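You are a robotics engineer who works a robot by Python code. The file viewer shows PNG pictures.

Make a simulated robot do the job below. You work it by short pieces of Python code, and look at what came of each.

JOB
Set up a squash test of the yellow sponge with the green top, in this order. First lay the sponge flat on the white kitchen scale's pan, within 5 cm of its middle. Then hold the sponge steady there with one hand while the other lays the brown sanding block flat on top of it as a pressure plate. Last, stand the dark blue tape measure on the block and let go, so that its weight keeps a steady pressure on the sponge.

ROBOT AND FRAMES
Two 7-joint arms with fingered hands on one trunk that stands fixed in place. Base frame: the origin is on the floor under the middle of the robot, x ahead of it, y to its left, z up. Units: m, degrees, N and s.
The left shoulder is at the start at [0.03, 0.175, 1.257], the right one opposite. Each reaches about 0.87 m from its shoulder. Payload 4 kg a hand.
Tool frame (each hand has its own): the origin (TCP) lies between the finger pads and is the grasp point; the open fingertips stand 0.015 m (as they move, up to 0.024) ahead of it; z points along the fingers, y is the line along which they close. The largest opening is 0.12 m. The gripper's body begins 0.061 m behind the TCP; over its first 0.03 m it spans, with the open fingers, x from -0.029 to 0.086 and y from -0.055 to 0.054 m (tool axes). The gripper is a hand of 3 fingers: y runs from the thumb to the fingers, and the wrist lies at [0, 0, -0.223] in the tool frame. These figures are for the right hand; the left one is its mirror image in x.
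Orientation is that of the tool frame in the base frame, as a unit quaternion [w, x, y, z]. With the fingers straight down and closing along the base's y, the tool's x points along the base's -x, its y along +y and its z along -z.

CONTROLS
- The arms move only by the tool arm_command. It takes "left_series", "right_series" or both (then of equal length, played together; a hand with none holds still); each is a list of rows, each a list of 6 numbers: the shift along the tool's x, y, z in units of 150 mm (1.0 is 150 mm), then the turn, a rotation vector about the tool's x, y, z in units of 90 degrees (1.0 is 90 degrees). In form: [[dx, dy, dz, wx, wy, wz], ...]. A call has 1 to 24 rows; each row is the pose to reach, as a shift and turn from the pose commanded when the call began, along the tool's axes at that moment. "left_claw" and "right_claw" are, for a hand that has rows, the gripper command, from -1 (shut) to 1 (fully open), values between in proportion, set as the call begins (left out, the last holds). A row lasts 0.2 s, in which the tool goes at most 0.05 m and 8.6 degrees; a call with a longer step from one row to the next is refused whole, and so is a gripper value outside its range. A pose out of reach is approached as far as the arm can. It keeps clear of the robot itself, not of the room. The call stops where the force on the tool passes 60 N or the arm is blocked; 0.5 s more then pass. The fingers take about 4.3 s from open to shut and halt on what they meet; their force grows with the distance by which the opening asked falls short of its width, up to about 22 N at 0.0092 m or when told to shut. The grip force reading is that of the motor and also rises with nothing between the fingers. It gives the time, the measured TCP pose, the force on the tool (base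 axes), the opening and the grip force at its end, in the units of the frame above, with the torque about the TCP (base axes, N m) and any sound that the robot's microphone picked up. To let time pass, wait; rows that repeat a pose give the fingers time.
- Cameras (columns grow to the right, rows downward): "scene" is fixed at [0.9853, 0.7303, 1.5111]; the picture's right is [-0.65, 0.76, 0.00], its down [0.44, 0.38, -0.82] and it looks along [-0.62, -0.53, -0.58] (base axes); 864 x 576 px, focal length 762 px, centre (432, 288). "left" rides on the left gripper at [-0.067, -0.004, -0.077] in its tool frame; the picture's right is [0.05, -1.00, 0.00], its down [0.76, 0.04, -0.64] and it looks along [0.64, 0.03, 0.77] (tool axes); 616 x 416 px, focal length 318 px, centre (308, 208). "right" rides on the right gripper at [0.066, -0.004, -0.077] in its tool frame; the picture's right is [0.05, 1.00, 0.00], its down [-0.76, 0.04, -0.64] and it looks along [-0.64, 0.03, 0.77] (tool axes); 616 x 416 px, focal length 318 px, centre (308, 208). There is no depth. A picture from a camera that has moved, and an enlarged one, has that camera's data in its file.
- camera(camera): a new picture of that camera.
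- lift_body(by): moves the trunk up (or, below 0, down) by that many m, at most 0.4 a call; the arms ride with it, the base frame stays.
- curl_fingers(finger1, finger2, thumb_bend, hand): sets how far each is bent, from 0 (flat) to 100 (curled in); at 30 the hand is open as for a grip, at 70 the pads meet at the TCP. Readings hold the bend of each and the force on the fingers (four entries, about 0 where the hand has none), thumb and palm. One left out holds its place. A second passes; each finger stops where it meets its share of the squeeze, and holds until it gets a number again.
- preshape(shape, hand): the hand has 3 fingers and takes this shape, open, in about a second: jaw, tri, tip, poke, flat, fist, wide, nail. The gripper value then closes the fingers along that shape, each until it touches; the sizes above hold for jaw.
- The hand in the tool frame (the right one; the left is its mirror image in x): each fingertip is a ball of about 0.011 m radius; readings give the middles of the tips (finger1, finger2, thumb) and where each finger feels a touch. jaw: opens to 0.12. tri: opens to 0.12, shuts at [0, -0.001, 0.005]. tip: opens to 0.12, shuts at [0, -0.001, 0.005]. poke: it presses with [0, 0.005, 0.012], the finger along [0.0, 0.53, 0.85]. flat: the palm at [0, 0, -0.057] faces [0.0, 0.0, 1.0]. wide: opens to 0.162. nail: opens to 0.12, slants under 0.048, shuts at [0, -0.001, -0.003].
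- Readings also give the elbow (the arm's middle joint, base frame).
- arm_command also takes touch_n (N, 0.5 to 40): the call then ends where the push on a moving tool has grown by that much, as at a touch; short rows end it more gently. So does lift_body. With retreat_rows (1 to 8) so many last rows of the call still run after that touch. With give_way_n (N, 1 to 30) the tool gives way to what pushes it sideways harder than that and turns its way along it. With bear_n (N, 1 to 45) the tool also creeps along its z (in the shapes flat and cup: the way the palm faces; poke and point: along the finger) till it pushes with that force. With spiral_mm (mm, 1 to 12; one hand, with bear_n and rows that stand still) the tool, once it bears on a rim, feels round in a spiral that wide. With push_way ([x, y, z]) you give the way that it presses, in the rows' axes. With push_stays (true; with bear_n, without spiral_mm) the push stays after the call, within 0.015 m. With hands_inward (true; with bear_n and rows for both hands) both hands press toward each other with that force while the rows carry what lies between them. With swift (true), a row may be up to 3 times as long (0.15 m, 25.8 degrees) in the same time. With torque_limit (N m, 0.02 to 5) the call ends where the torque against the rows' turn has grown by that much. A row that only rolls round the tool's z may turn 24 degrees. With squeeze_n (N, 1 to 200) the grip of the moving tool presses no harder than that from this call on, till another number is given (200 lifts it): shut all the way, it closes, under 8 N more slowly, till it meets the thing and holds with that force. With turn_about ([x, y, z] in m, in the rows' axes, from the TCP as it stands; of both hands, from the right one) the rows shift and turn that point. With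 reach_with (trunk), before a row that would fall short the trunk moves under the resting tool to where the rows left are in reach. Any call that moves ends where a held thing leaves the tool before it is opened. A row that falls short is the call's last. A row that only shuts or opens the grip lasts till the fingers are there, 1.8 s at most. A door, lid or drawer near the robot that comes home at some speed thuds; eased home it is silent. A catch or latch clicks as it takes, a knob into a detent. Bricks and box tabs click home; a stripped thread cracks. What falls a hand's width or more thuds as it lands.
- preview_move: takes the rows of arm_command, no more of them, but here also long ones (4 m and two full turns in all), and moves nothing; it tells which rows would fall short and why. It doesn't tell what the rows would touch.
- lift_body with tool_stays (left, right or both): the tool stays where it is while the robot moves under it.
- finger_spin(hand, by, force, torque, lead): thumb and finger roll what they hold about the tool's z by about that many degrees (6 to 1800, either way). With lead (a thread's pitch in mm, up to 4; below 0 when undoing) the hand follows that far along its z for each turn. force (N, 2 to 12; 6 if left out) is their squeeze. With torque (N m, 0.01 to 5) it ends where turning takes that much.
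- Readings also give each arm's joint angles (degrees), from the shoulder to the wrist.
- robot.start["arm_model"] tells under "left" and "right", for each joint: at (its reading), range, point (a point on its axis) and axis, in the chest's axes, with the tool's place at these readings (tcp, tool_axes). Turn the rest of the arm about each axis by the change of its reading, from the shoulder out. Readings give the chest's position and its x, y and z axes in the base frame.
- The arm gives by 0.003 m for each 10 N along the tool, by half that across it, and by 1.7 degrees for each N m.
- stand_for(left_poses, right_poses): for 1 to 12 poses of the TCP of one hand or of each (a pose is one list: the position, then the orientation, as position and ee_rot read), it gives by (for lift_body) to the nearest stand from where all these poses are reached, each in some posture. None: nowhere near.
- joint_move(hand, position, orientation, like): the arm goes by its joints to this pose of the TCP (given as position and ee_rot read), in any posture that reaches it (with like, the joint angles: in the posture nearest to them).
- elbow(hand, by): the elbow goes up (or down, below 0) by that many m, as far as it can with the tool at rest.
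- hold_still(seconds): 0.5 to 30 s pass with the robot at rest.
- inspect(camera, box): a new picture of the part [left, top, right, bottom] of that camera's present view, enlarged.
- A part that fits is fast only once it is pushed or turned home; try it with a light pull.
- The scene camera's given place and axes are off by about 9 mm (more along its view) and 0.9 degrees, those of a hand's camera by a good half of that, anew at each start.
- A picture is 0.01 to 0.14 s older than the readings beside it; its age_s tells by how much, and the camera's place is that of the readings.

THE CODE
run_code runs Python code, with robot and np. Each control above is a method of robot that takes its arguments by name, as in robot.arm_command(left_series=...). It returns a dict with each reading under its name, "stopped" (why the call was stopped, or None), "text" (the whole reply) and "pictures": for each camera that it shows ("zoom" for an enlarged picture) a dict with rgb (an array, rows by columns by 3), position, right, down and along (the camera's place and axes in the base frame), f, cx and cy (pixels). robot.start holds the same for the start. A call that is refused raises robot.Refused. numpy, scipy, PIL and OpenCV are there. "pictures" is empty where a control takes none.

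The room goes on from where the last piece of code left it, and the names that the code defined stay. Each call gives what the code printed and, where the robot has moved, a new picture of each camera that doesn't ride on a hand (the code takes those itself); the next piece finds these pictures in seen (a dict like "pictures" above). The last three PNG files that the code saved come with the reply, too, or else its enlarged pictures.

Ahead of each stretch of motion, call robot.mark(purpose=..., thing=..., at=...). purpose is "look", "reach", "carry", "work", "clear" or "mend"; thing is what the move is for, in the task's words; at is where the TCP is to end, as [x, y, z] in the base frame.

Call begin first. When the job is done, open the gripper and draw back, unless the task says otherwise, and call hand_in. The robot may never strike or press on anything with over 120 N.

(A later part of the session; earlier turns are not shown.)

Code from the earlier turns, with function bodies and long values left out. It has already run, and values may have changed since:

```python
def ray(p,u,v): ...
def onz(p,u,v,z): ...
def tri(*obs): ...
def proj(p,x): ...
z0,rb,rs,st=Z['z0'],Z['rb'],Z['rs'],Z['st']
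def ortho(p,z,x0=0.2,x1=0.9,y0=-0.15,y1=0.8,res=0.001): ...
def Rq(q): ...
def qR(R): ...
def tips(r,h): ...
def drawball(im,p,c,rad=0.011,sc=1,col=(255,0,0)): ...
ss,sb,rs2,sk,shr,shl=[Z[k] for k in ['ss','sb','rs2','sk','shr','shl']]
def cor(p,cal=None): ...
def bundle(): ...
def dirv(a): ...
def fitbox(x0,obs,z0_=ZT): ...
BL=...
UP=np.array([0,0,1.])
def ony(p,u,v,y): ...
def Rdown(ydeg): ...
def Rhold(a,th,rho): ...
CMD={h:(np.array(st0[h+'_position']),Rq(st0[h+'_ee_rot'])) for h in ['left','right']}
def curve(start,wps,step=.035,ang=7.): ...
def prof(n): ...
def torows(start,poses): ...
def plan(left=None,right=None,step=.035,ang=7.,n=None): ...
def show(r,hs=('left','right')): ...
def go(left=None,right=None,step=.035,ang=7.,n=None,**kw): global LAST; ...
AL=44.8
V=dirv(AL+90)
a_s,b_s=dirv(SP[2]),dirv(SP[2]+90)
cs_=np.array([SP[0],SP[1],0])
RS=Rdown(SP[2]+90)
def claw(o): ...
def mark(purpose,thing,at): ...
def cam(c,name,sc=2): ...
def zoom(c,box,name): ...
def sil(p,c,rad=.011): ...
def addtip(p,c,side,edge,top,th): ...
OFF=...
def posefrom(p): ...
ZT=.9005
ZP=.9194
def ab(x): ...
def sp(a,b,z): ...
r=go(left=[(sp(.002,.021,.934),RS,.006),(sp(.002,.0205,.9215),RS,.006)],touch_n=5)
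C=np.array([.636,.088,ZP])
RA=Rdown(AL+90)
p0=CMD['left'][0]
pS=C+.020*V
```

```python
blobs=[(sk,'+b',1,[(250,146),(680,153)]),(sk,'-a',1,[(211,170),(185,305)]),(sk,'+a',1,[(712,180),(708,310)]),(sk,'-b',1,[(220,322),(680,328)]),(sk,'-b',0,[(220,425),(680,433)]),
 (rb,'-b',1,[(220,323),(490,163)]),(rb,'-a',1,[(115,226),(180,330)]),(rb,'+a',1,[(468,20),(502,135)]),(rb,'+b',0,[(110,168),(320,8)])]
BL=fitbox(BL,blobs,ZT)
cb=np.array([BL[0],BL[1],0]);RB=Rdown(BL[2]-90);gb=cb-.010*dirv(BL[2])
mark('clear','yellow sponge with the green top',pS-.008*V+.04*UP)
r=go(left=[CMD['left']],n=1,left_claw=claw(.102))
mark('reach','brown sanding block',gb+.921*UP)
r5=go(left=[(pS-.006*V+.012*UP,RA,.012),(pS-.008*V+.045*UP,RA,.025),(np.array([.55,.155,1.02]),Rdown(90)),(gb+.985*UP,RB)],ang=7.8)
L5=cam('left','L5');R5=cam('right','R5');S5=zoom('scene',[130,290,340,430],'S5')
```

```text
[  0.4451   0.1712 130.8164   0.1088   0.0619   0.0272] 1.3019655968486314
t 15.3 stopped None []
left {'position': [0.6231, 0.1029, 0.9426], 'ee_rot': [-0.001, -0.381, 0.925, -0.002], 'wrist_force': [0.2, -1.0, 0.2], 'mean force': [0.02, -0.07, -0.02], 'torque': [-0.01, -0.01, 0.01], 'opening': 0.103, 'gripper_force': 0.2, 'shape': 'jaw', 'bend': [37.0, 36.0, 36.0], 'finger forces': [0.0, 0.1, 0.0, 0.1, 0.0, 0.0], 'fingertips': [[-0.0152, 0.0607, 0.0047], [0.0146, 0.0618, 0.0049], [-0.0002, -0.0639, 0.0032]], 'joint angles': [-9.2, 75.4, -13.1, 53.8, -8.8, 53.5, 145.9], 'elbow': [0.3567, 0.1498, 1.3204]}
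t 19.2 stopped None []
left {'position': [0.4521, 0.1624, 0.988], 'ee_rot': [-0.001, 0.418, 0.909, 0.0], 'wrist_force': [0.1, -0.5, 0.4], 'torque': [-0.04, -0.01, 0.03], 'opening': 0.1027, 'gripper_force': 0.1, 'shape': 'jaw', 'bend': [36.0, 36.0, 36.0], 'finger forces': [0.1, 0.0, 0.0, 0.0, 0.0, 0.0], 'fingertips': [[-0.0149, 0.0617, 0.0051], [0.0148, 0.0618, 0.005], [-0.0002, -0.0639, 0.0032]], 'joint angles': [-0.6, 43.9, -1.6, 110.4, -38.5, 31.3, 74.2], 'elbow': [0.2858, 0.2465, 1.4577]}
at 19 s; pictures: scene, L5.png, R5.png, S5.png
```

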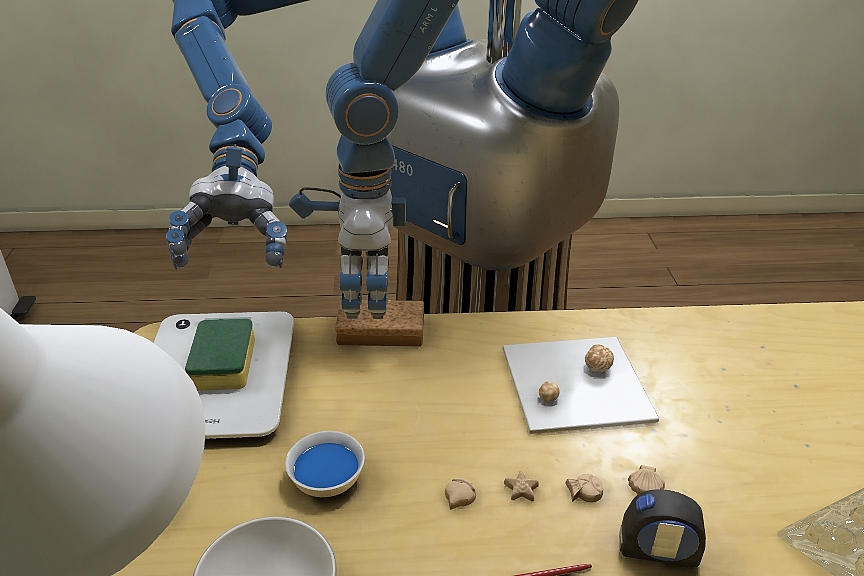

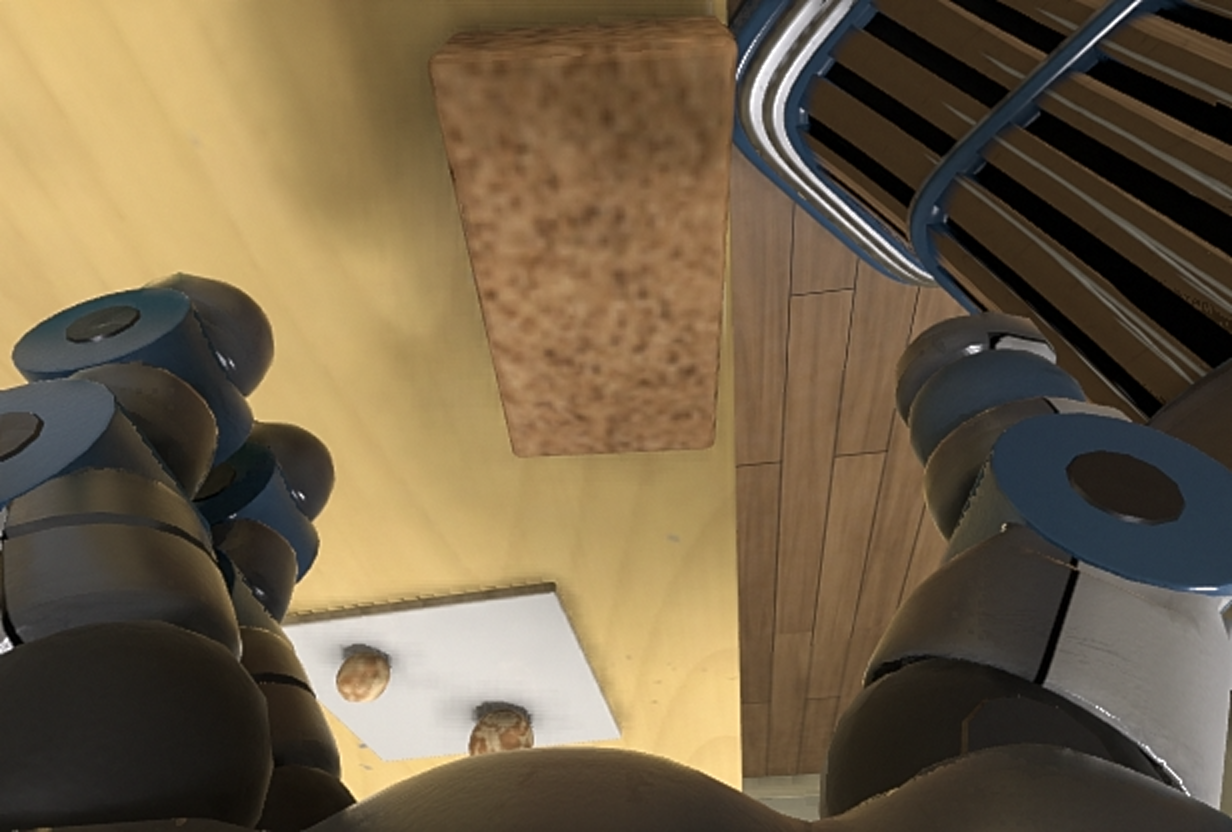

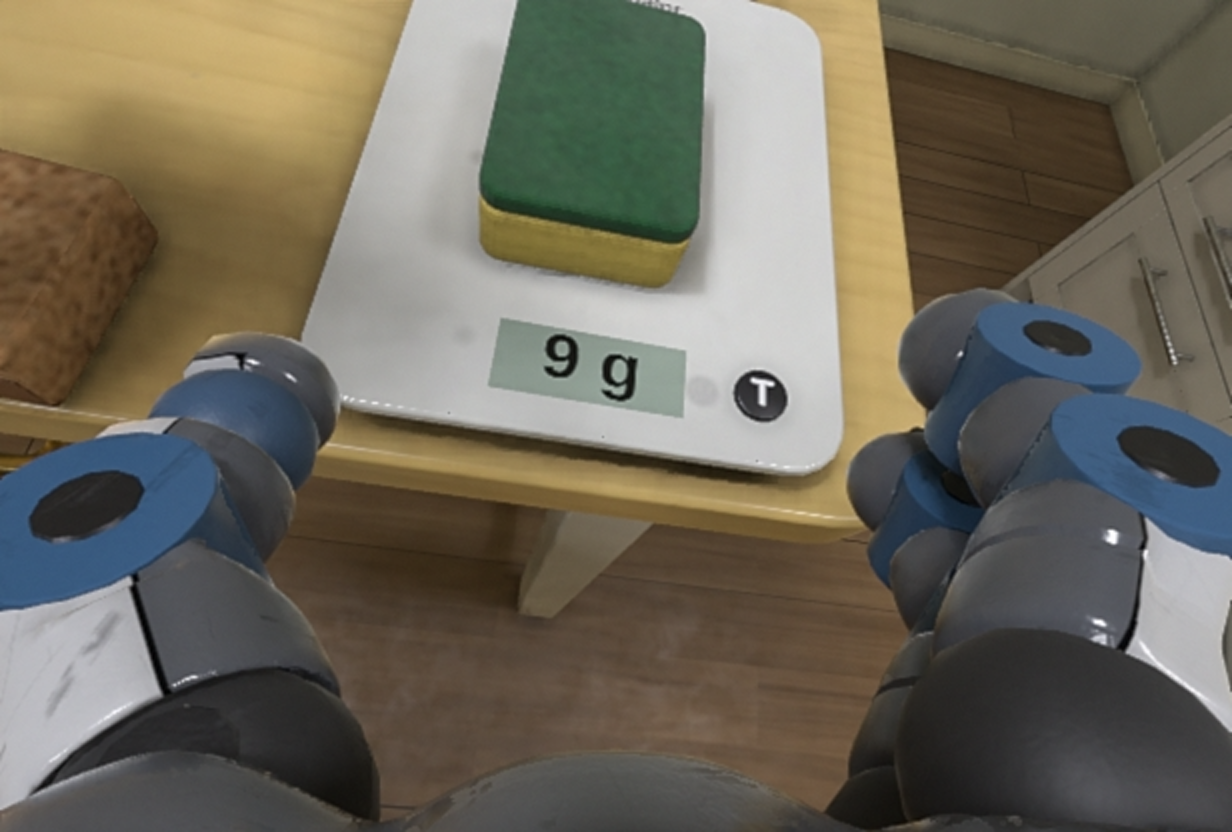

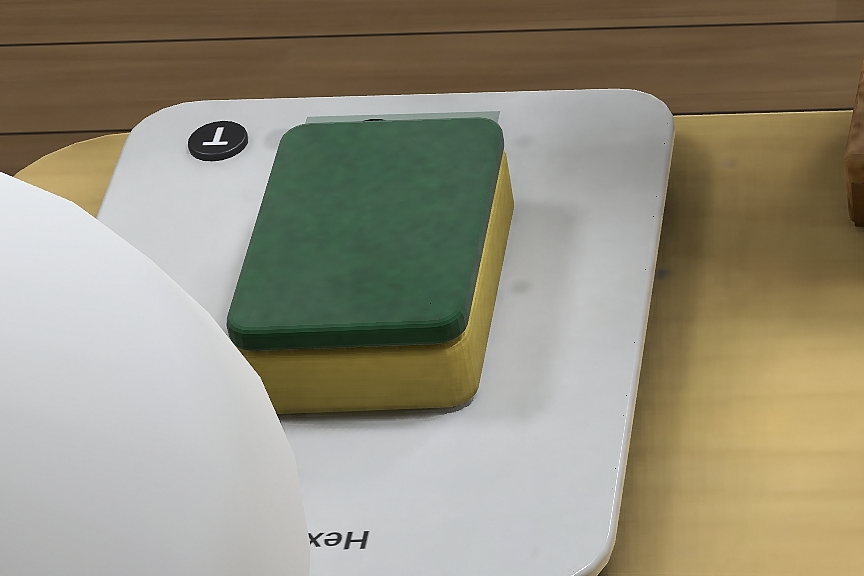

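```python
def h2(l): return [(u/2,v/2) for u,v in l]
SQ=fitbox([.636,.088,45,.094,.064,.03],[(S5,'-a',1,[(320,123),(470,118)]),(S5,'-b',1,[(275,155),(232,305)]),(S5,'+a',1,[(270,333),(420,329)]),(S5,'+b',1,[(500,155),(466,305)]),(S5,'+a',0,[(290,415),(440,410)]),
 (R5,'-a',0,h2([(520,265),(640,287)])),(R5,'-a',1,h2([(520,203),(650,228)])),(R5,'+b',1,h2([(511,25),(483,160)])),(R5,'-b',1,h2([(705,50),(700,200)]))],ZP)
print('R only',[onz(cor(R5),u/2,v/2,ZP+.0295) for u,v in [(511,25),(483,160),(705,50),(700,200),(520,203),(650,228)]])
q=np.array([onz(cor(L5),u/2,v/2,ZT+.0268) for u,v in [(428,60),(738,44),(713,449),(513,459)]]);print(q,q.mean(0),np.linalg.norm(q-np.roll(q,-1,0),axis=1))
d=(q[2]+q[3]-q[0]-q[1]);print(np.degrees(np.arctan2(d[1],d[0])))
pl,Rl=posefrom(L5);print(pl,Rl.T@(q.mean(0)-pl),CMD['left'][0],gb)
OFF['right']=(np.array([.066,-.004,-.077]),OFF['right'][1]);print(posefrom(R5)[0],CMD['right'][0],r5['right_position'])
```

```text
[ 0.6313  0.0936 45.4812  0.0938  0.0642  0.0303] 0.9233794865469805
R only [array([0.6234, 0.1322, 0.9489]), array([0.5842, 0.0914, 0.9489]), array([0.6767, 0.095 , 0.9489]), array([0.6313, 0.0482, 0.9489]), array([0.5842, 0.074 , 0.9489]), array([0.6111, 0.0483, 0.9489])]
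[[0.5027 0.1525 0.9273]
 [0.4565 0.1143 0.9273]
 [0.3874 0.1962 0.9273]
 [0.4334 0.2357 0.9273]] [0.445  0.1747 0.9273] [0.0599 0.1071 0.0607 0.1082]
129.97849870844368
[0.4538 0.165  0.9865] [ 0.0131 -0.0003  0.0592] [0.4521 0.1624 0.988 ] [0.4516 0.1636 0.    ]
[ 0.5445 -0.0022  0.994 ] [ 0.5448 -0.0016  0.9923] [0.5451, -0.002, 0.9929]
at 19 s; pictures: none, as the robot has not moved
```

```python
AL=SQ[2];U=dirv(AL);V=dirv(AL+90);C=np.array([SQ[0],SQ[1],ZP]);RH=Rhold(AL,63,9)
f2=np.array([-.015,.0372,.0055]);th=np.array([0,-.0395,.0035])
pH=C-.029*U+.017*UP-RH@(f2+th)/2
def uvh(x): d=x-C;return np.array([d@U,d@V,d[2]])
print(uvh(pH),uvh(pH+RH@f2),uvh(pH+RH@th),uvh(pH+RH@[.0155,.0576,.005]),uvh(pH+RH@[0,-.0593,.002]),uvh(pH+RH@[-.05,0,-.075]))
CMD['right']=(np.array([.5448,-.002,.9932]),CMD['right'][1])
CMD['left']=(np.array([.4524,.1634,.9868]),RB)
gB=np.array([.4520,.1640,.921])
mark('reach','brown sanding block (left hand) and the sponge, to steady it (right hand)',gB)
r6=go(left=[(gB+.02*UP,RB,.02),(gB,RB,.008)],right=[(pH-.025*RH[:,2],RH,.025),(pH,RH,.009)],left_claw=claw(.08))
L6=cam('left','L6');R6=cam('right','R6');S6=zoom('scene',[130,270,340,410],'S6')
```

```text
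[-0.0296  0.      0.0258] [-0.0287 -0.0391  0.0153] [-0.0293  0.0391  0.0187] [-0.0141 -0.0544  0.0452] [-0.032   0.0586  0.0166] [-0.1188 -0.0078  0.0159]
t 21.2 stopped None []
left {'position': [0.453, 0.1649, 0.9198], 'ee_rot': [0.0, 0.417, 0.909, -0.001], 'wrist_force': [-0.5, -0.1, 0.0], 'torque': [0.01, 0.0, 0.01], 'opening': 0.0805, 'gripper_force': 0.1, 'shape': 'jaw', 'bend': [43.0, 43.0, 43.0], 'finger forces': [0.0, 0.0, 0.0, 0.1, 0.1, 0.0], 'fingertips': [[-0.0145, 0.0509, 0.0046], [0.0147, 0.0509, 0.0051], [0.0001, -0.0523, 0.0034]], 'joint angles': [-0.7, 53.8, -5.7, 107.2, -41.5, 23.6, 76.9], 'elbow': [0.3196, 0.2346, 1.4121]}
right {'position': [0.6098, 0.0736, 0.9443], 'ee_rot': [-0.163, 0.758, 0.389, 0.497], 'wrist_force': [0.2, 0.1, 0.3], 'torque': [0.0, -0.01, -0.02], 'opening': 0.0951, 'gripper_force': 0.1, 'shape': 'jaw', 'bend': [38.0, 38.0, 38.0], 'finger forces': [0.1, 0.1, 0.0, 0.0, 0.0, 0.1], 'fingertips': [[0.0155, 0.0576, 0.0048], [-0.015, 0.059, 0.0054], [0.0, -0.0593, 0.0017]], 'joint angles': [35.2, 95.2, 53.6, 91.0, 11.3, -19.8, -30.5], 'elbow': [0.3146, -0.3153, 1.152]}
at 21 s; pictures: scene, L6.png, R6.png, S6.png
```

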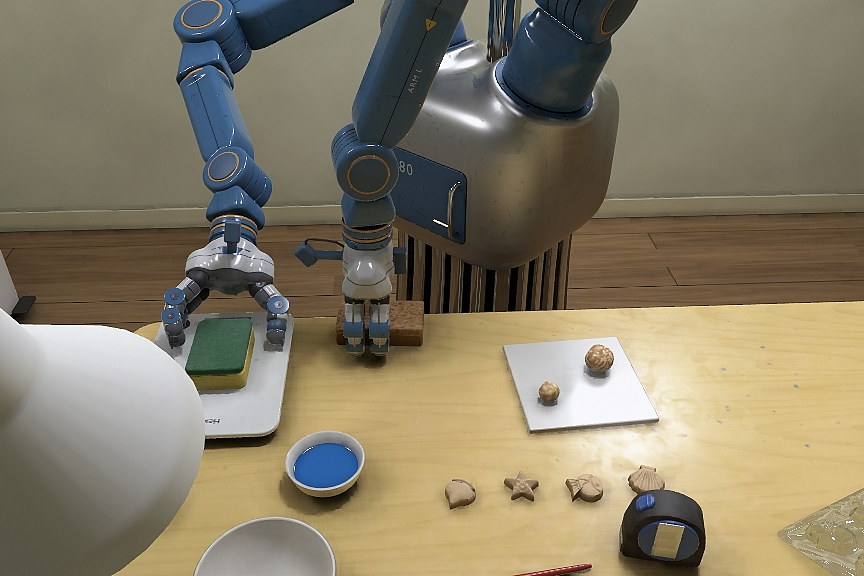

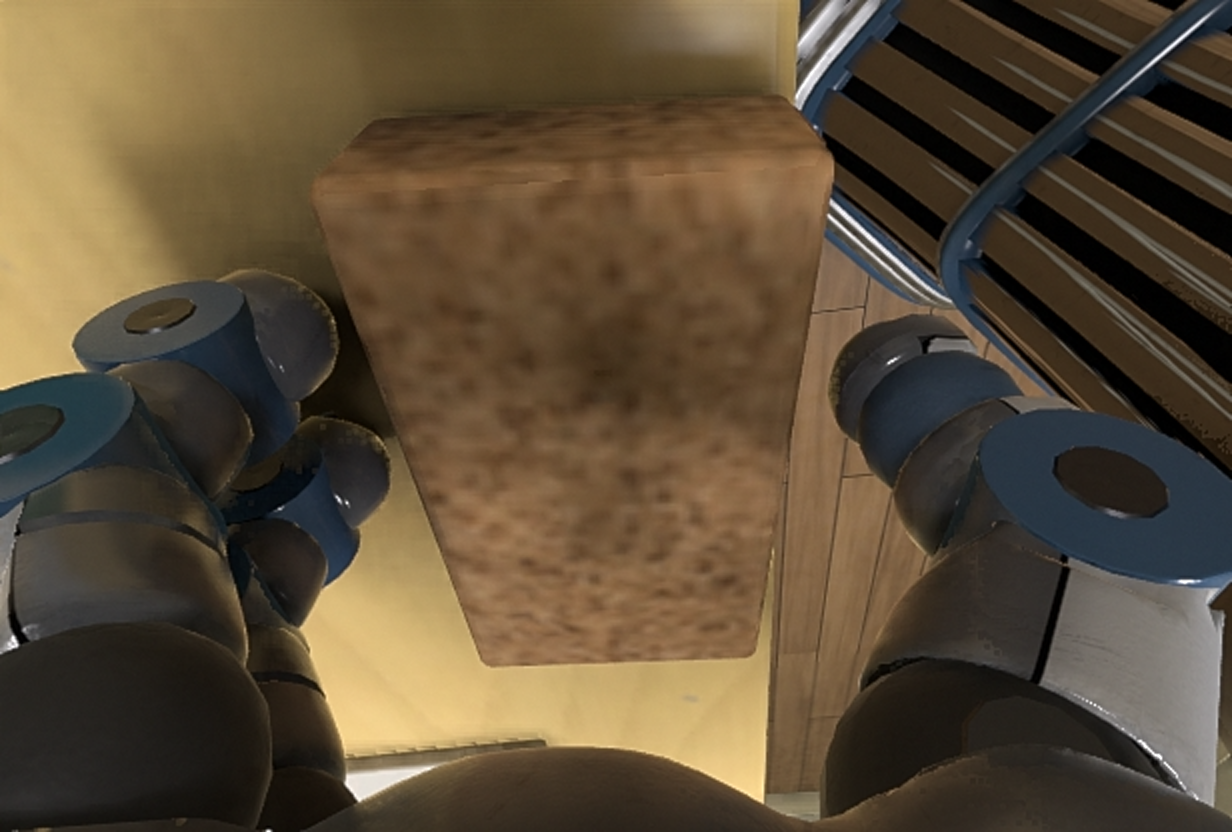

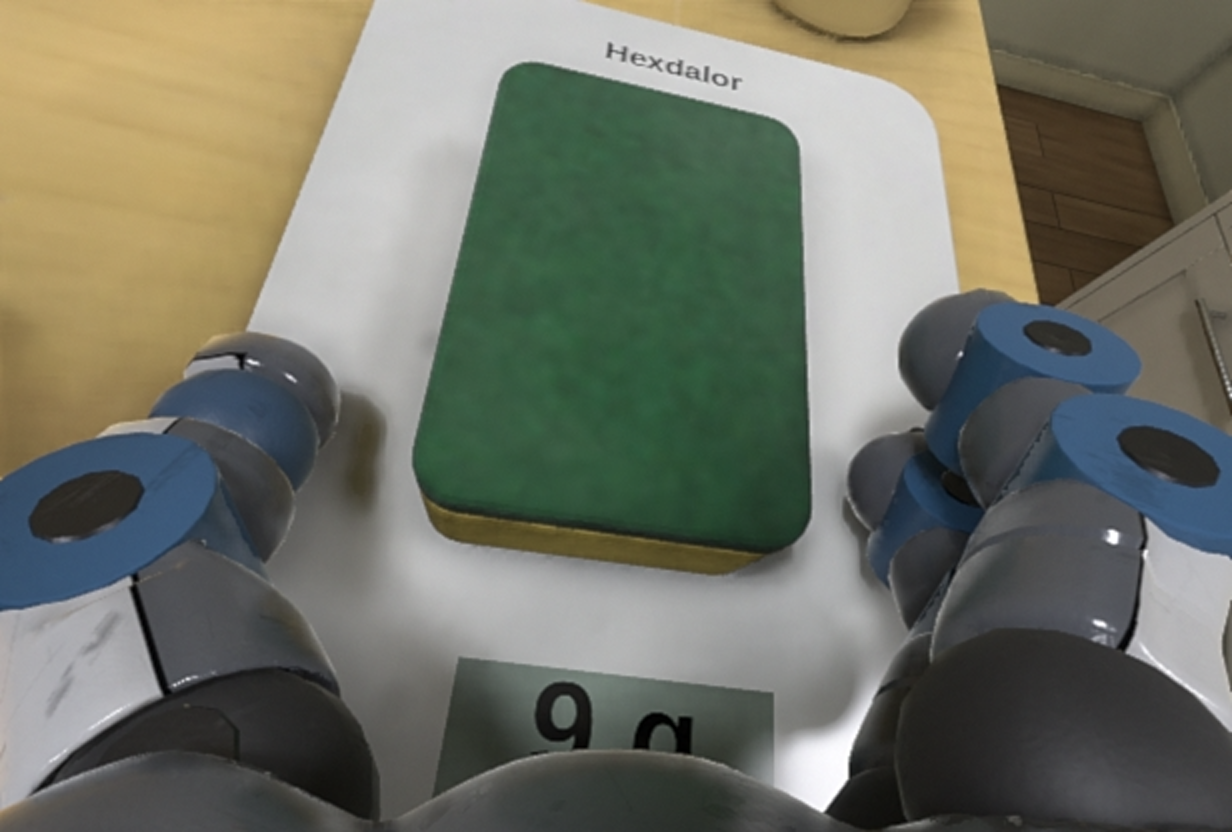

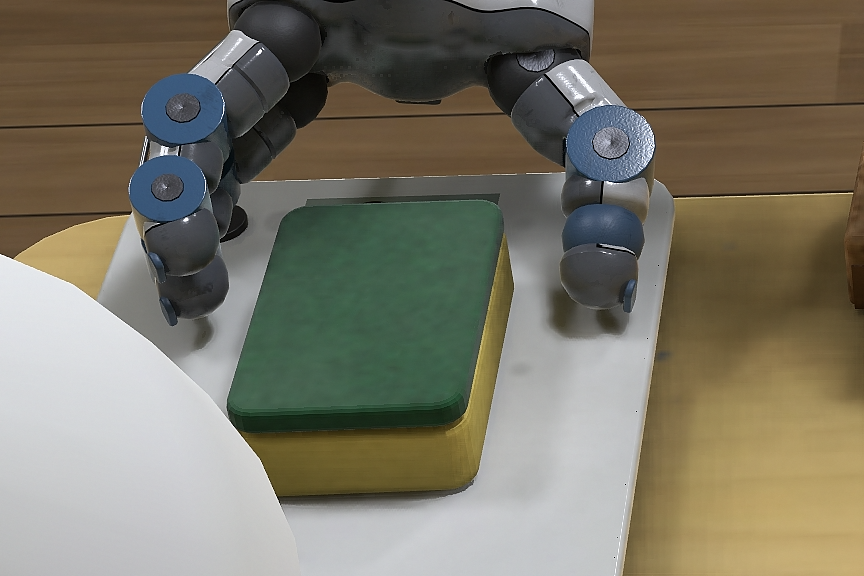

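```python
mark('work','hold the yellow sponge steady',pH)
r7=robot.curl_fingers(finger2=55,thumb_bend=52,hand='right');show(r7,['right'])
mark('reach','brown sanding block',gB)
r8=go(left=[CMD['left']],n=1,left_claw=-1,squeeze_n=12);show(r8,['right'])
print([uvh(t) for t in tips(r8,'right')])
L7=cam('left','L7');R7=cam('right','R7');S7=zoom('scene',[130,270,340,410],'S7')
```

```text
t 22.1 stopped None []
right {'position': [0.6099, 0.0733, 0.9444], 'ee_rot': [-0.163, 0.758, 0.389, 0.498], 'wrist_force': [0.0, 0.0, -1.0], 'mean force': [0.12, -0.04, 0.17], 'torque': [-0.01, 0.0, 0.01], 'opening': 0.0849, 'gripper_force': 0.0, 'shape': 'fingers', 'bend': [38.0, 52.0, 51.0], 'finger forces': [0.0, 0.1, 0.0, 0.1, 0.1, 0.1], 'fingertips': [[0.0155, 0.0576, 0.0048], [-0.0151, 0.0371, 0.0054], [-0.0006, -0.0414, 0.0046]], 'joint angles': [35.2, 95.2, 53.6, 91.0, 11.3, -19.8, -30.5], 'elbow': [0.3146, -0.3153, 1.152]}
t 24.0 stopped None []
left {'position': [0.453, 0.165, 0.9199], 'ee_rot': [0.001, 0.417, 0.909, 0.0], 'wrist_force': [0.1, 0.0, 0.3], 'mean force': [0.08, 0.07, 0.02], 'torque': [0.03, -0.01, 0.02], 'opening': 0.0568, 'gripper_force': 12.1, 'shape': 'jaw', 'bend': [51.0, 51.0, 51.0], 'finger forces': [5.0, 5.7, 0.0, 0.0, 10.7, 0.1], 'fingertips': [[-0.0141, 0.0399, 0.0055], [0.0151, 0.0394, 0.0051], [0.0007, -0.0402, 0.0035]], 'touch': [[-0.0154, 0.0311, 0.0051], [0.015, 0.0311, 0.0049], [-0.0002, -0.0313, 0.0018]], 'joint angles': [-0.7, 53.8, -5.7, 107.2, -41.5, 23.6, 76.9], 'elbow': [0.3197, 0.2325, 1.4137]}
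t 24.0 stopped None []
right {'position': [0.6099, 0.0734, 0.9444], 'ee_rot': [-0.163, 0.758, 0.389, 0.498], 'wrist_force': [-0.3, -0.4, 0.4], 'mean force': [0.08, -0.29, 0.24], 'torque': [0.0, 0.03, 0.01], 'opening': 0.0849, 'gripper_force': 0.1, 'shape': 'fingers', 'bend': [38.0, 53.0, 51.0], 'finger forces': [0.1, 0.1, 0.0, 0.1, 0.0, 0.0], 'fingertips': [[0.0155, 0.0576, 0.0048], [-0.0149, 0.036, 0.0046], [-0.0006, -0.0414, 0.0046]], 'joint angles': [35.2, 95.2, 53.6, 91.0, 11.3, -19.8, -30.5], 'elbow': [0.3146, -0.3153, 1.152]}
[array([-0.0144, -0.0534,  0.0446]), array([-0.0296, -0.0368,  0.0148]), array([-0.0284,  0.0419,  0.0166])]
at 24 s; pictures: scene, L7.png, R7.png, S7.png
```

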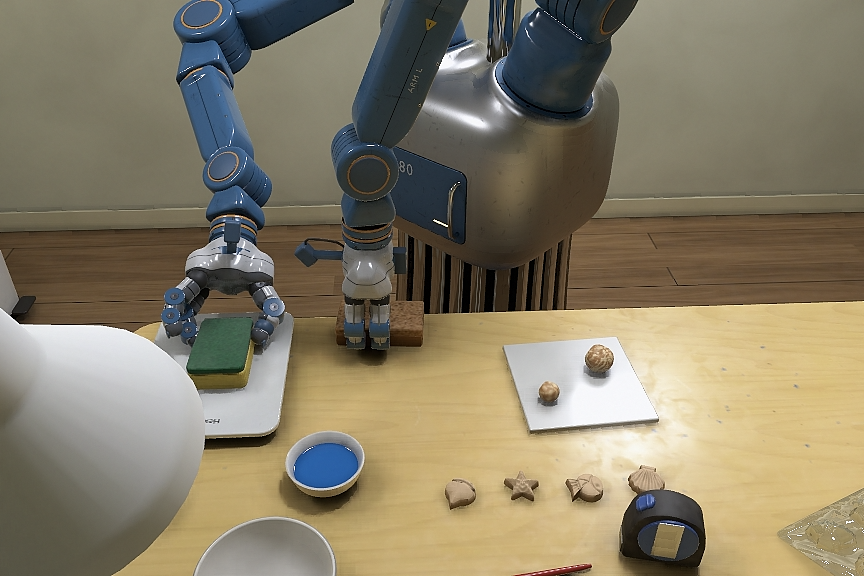

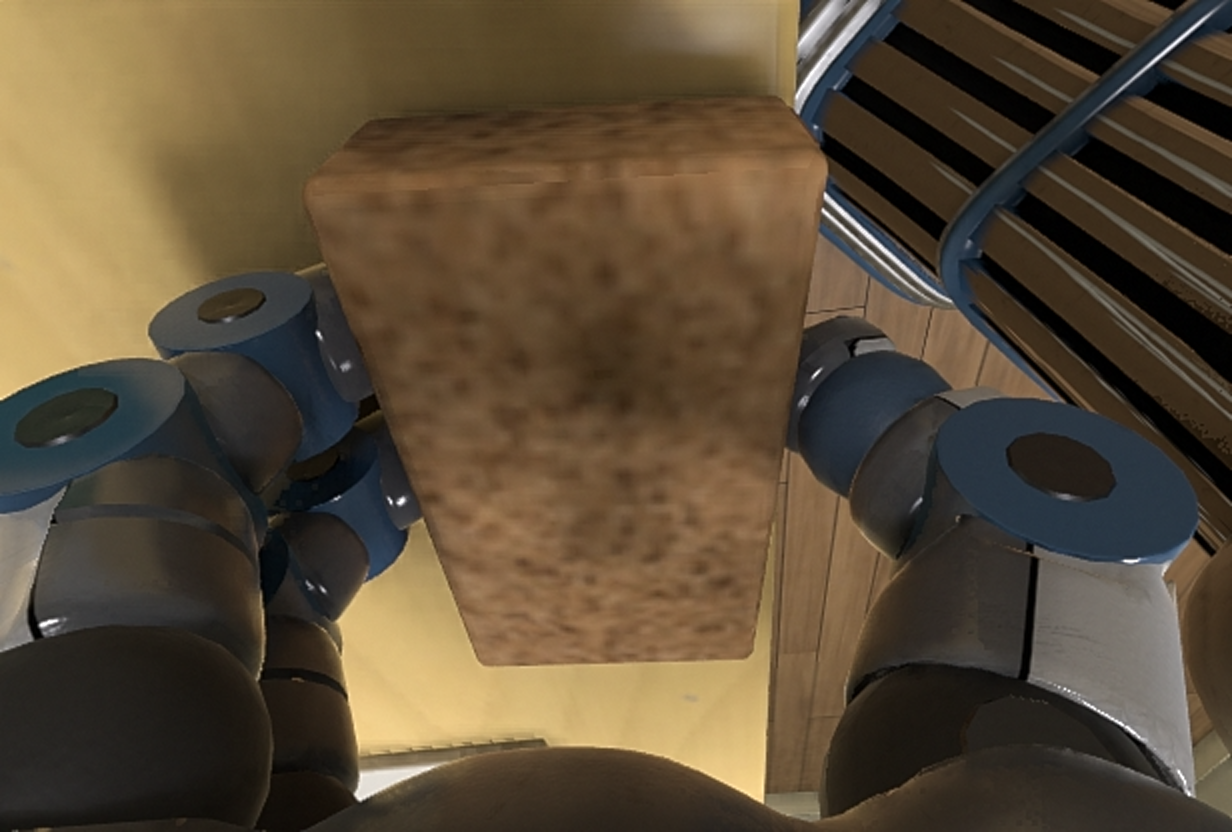

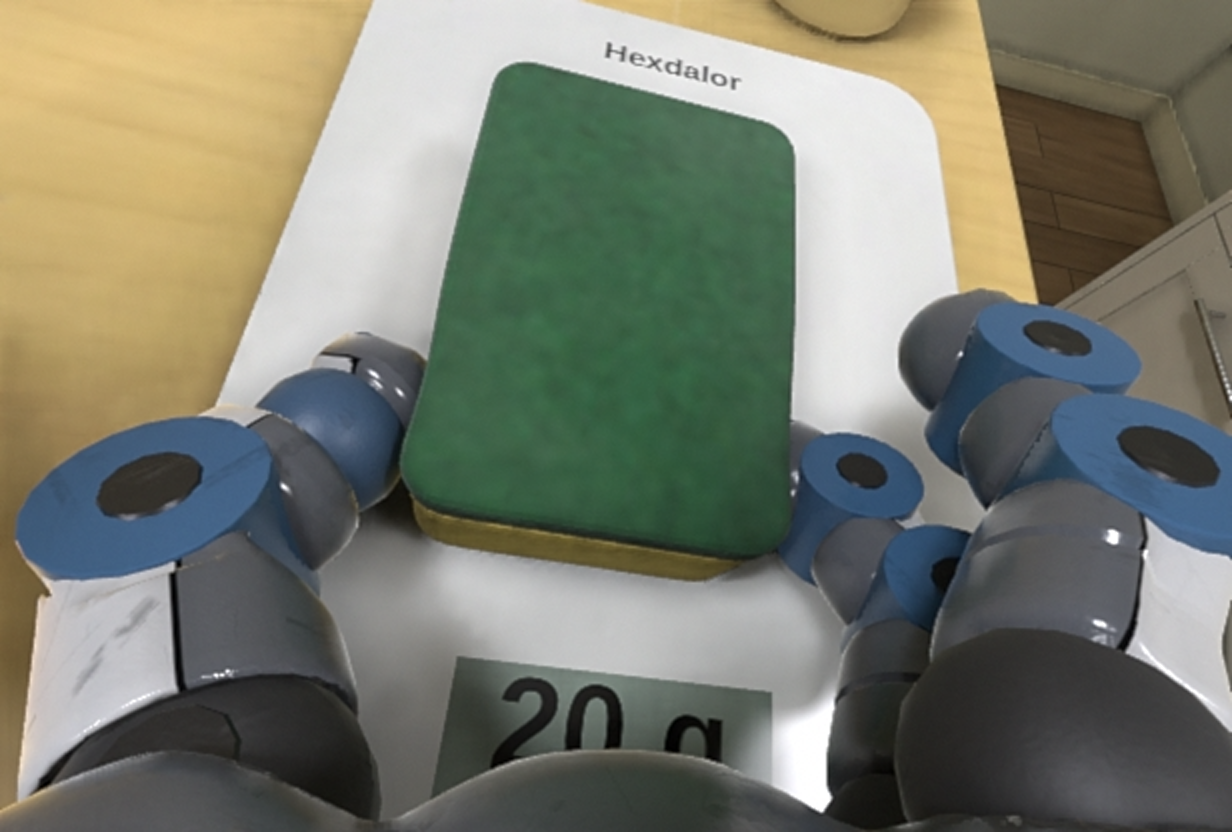

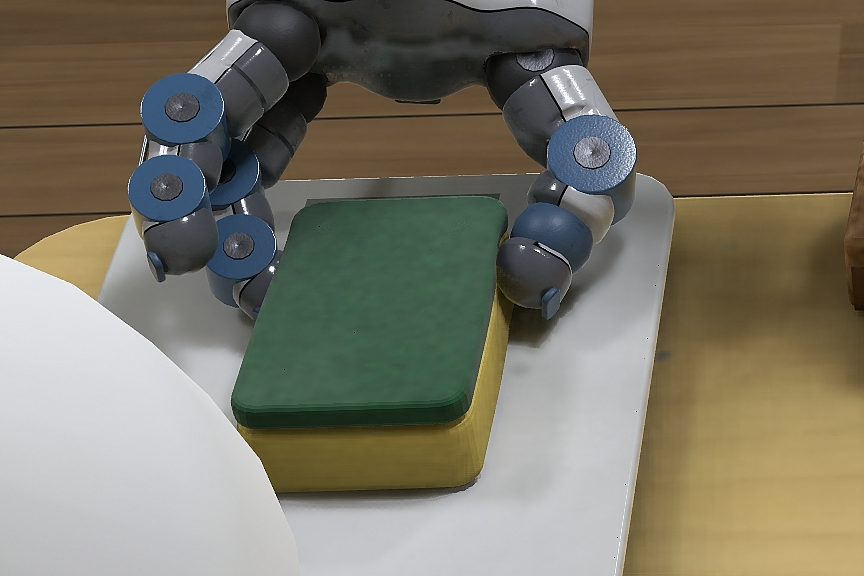

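```python
q=np.array([onz(cor(L7),u/2,v/2,ZT+.0262) for u,v in [(301,184),(829,152),(752,658),(480,667)]]);pl,Rl=posefrom(L7)
off=Rl.T@(q.mean(0)-pl);d=Rl.T@(q[2]+q[3]-q[0]-q[1]);print(off,np.degrees(np.arctan2(d[1],d[0])),np.linalg.norm(q-np.roll(q,-1,0),axis=1))
def W(u,v,z): return np.array([C[0],C[1],z])+u*U+v*V
RA=Rdown(AL+90);zB=gB[2]+ZP-ZT+.030
pB=W(.003+off[0],.0015-off[1],zB)
wp=[(gB+.035*UP,RB,.02),(W(-.015,.12,1.003),Rdown(88)),(W(.04,.022,1.0),Rdown(AL+86)),(pB+.012*U+.014*UP,RA,.018),(pB+.001*U+.004*UP,RA,.008),(pB,RA,.004)]
poses,rows=plan(left=wp,ang=7.9);print(len(rows['left_series']));pv=robot.preview_move(**rows)['text'];print(pv)
assert 'every row' in pv and abs(off[0]-.011)<.005 and abs(off[1])<.003
mark('work','hold the yellow sponge steady',pH)
r=robot.curl_fingers(finger2=57,thumb_bend=55,hand='right');show(r,['right'])
mark('carry','brown sanding block',pB)
r9=go(left=wp,ang=7.9);show(r9,['right'])
L9=cam('left','L9');R9=cam('right','R9');S9=zoom('scene',[130,270,340,410],'S9')
```

```text
[ 0.0138 -0.0005 -0.0064] 0.40647698455641895 [0.0604 0.1109 0.0617 0.1104]
20
every row is in reach
left fingertips at the last pose, as now bent (base frame): [[0.623, 0.146, 0.965], [0.603, 0.124, 0.965], [0.67, 0.079, 0.967]]
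t 24.9 stopped None []
right {'position': [0.6099, 0.0734, 0.9444], 'ee_rot': [-0.163, 0.758, 0.389, 0.498], 'wrist_force': [0.1, 0.3, 1.1], 'mean force': [-0.34, -0.09, 0.2], 'torque': [0.05, 0.0, 0.0], 'opening': 0.0813, 'gripper_force': 0.1, 'shape': 'fingers', 'bend': [38.0, 54.0, 54.0], 'finger forces': [0.0, 0.1, 0.0, 0.0, 0.0, 0.0], 'fingertips': [[0.0155, 0.0576, 0.0048], [-0.0156, 0.0342, 0.0049], [0.0, -0.0368, 0.0042]], 'joint angles': [35.2, 95.2, 53.6, 91.0, 11.3, -19.8, -30.5], 'elbow': [0.3146, -0.3153, 1.152]}
t 29.2 stopped None []
left {'position': [0.6412, 0.1087, 0.9708], 'ee_rot': [0.0, -0.388, 0.922, 0.001], 'wrist_force': [0.3, 0.4, 1.0], 'torque': [0.0, 0.04, 0.03], 'opening': 0.0567, 'gripper_force': 11.4, 'shape': 'jaw', 'bend': [51.0, 51.0, 51.0], 'finger forces': [5.5, 5.7, 0.0, 0.1, 11.5, 0.0], 'fingertips': [[-0.0149, 0.0394, 0.0049], [0.0151, 0.0394, 0.0051], [0.0007, -0.0402, 0.0035]], 'touch': [[-0.0149, 0.0308, 0.0049], [0.0153, 0.0304, 0.0049], [-0.001, -0.031, 0.0034]], 'joint angles': [-9.7, 76.6, -15.6, 45.4, -5.7, 60.6, 144.2], 'elbow': [0.359, 0.1449, 1.313]}
t 29.2 stopped None []
right {'position': [0.6101, 0.0734, 0.9441], 'ee_rot': [-0.163, 0.758, 0.389, 0.498], 'wrist_force': [-0.3, -0.1, -0.7], 'torque': [-0.05, -0.03, 0.01], 'opening': 0.0815, 'gripper_force': 0.1, 'shape': 'fingers', 'bend': [38.0, 54.0, 54.0], 'finger forces': [0.1, 0.0, 0.0, 0.0, 0.4, 0.0], 'fingertips': [[0.0155, 0.0576, 0.0048], [-0.0156, 0.0342, 0.0049], [0.0, -0.0368, 0.0042]], 'joint angles': [35.2, 95.2, 53.6, 91.0, 11.3, -19.8, -30.5], 'elbow': [0.3164, -0.3134, 1.1534]}
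at 30 s; pictures: scene, L9.png, R9.png, S9.png
```

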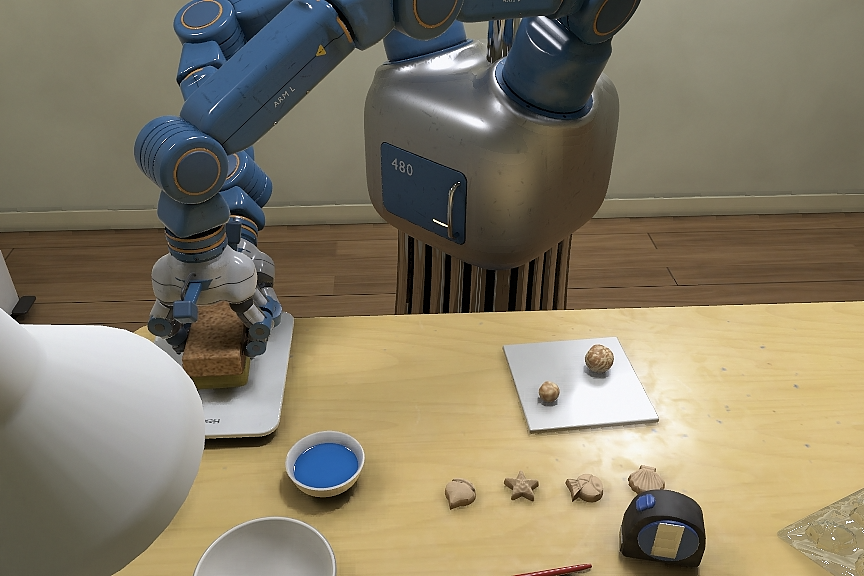

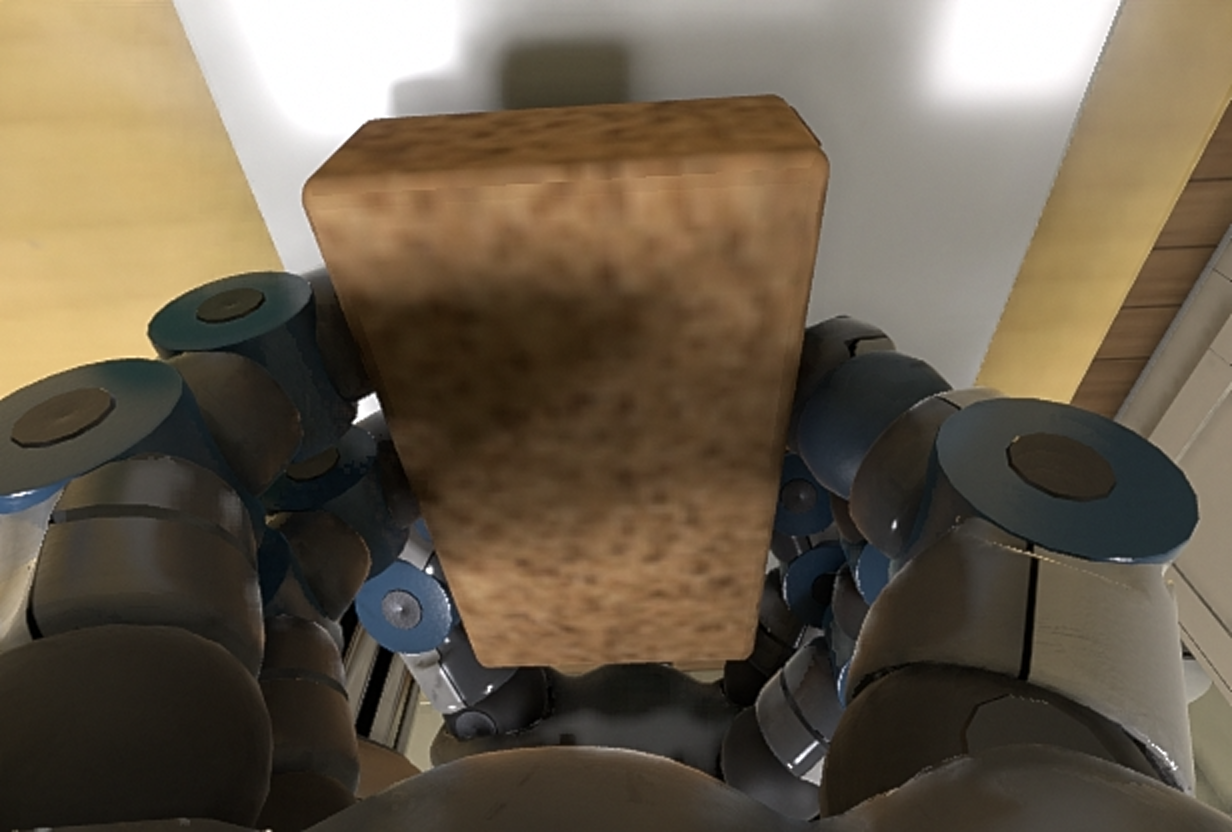

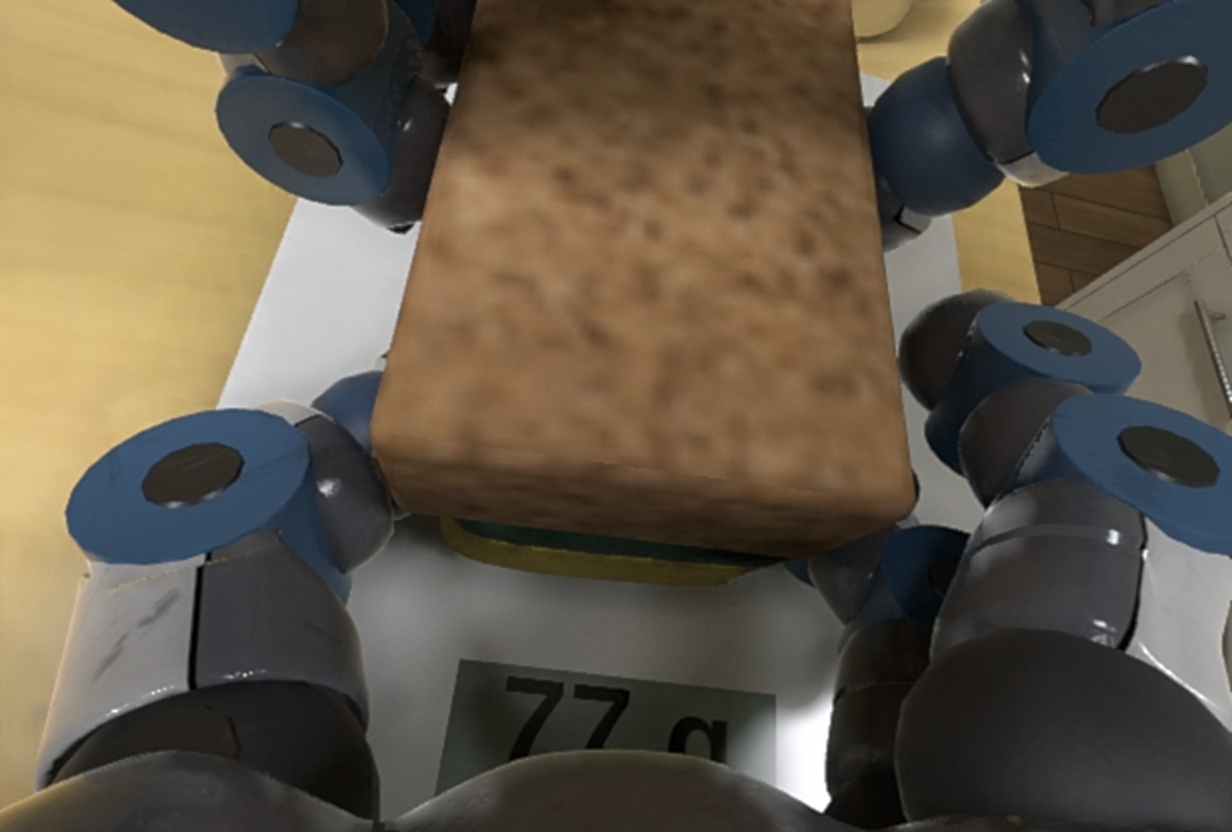

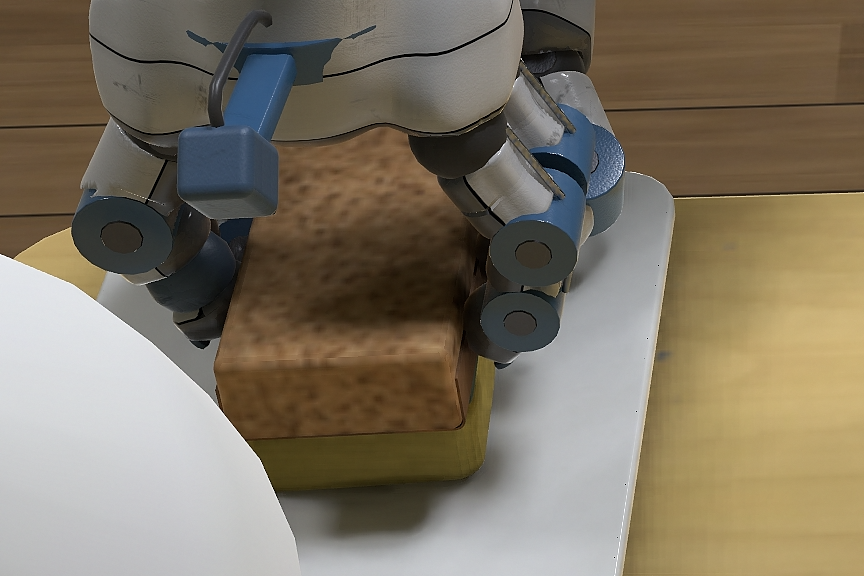

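```python
mark('clear','brown sanding block',pB+.045*UP+.004*U)
r=go(left=[CMD['left']],n=1,left_claw=claw(.082))
r10=go(left=[(pB+.045*UP+.004*U,RA,.018)]);show(r10,['right'])
L10=cam('left','L10');R10=cam('right','R10');S10=zoom('scene',[130,270,340,410],'S10')
```

```text
t 31.6 stopped None []
left {'position': [0.6426, 0.1078, 0.9688], 'ee_rot': [0.0, -0.387, 0.922, 0.001], 'wrist_force': [0.2, 0.4, -0.6], 'mean force': [0.2, -0.23, 0.81], 'torque': [-0.02, 0.01, 0.0], 'opening': 0.0823, 'gripper_force': 0.1, 'shape': 'jaw', 'bend': [43.0, 43.0, 42.0], 'finger forces': [0.1, 0.1, 0.0, 0.0, 0.1, 0.1], 'fingertips': [[-0.0153, 0.0508, 0.0049], [0.0154, 0.0515, 0.0055], [-0.0001, -0.0527, 0.0027]], 'joint angles': [-9.6, 76.8, -15.6, 45.3, -5.7, 60.5, 144.2], 'elbow': [0.361, 0.1492, 1.3116]}
t 32.6 stopped None []
left {'position': [0.643, 0.1096, 1.0156], 'ee_rot': [0.0, -0.387, 0.922, 0.001], 'wrist_force': [0.0, 0.1, 0.6], 'torque': [-0.02, 0.02, -0.04], 'opening': 0.0825, 'gripper_force': 0.0, 'shape': 'jaw', 'bend': [43.0, 43.0, 42.0], 'finger forces': [0.1, 0.0, 0.0, 0.0, 0.0, 0.1], 'fingertips': [[-0.0153, 0.0508, 0.0049], [0.0154, 0.0515, 0.0055], [-0.0001, -0.0527, 0.0027]], 'joint angles': [-11.1, 72.3, -15.9, 46.2, -5.5, 64.3, 143.9], 'elbow': [0.3511, 0.1505, 1.3372]}
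t 32.6 stopped None []
right {'position': [0.6105, 0.0735, 0.9442], 'ee_rot': [-0.163, 0.758, 0.389, 0.498], 'wrist_force': [-0.6, 0.2, -0.2], 'torque': [-0.03, 0.01, -0.02], 'opening': 0.0807, 'gripper_force': 0.0, 'shape': 'fingers', 'bend': [38.0, 54.0, 54.0], 'finger forces': [0.0, 0.0, 0.0, 0.0, 0.0, 0.0], 'fingertips': [[0.0155, 0.0576, 0.0048], [-0.0156, 0.0342, 0.0049], [0.0, -0.0368, 0.0042]], 'joint angles': [35.2, 95.2, 53.6, 91.0, 11.4, -19.8, -30.5], 'elbow': [0.3164, -0.3134, 1.1534]}
at 33 s; pictures: scene, L10.png, R10.png, S10.png
```

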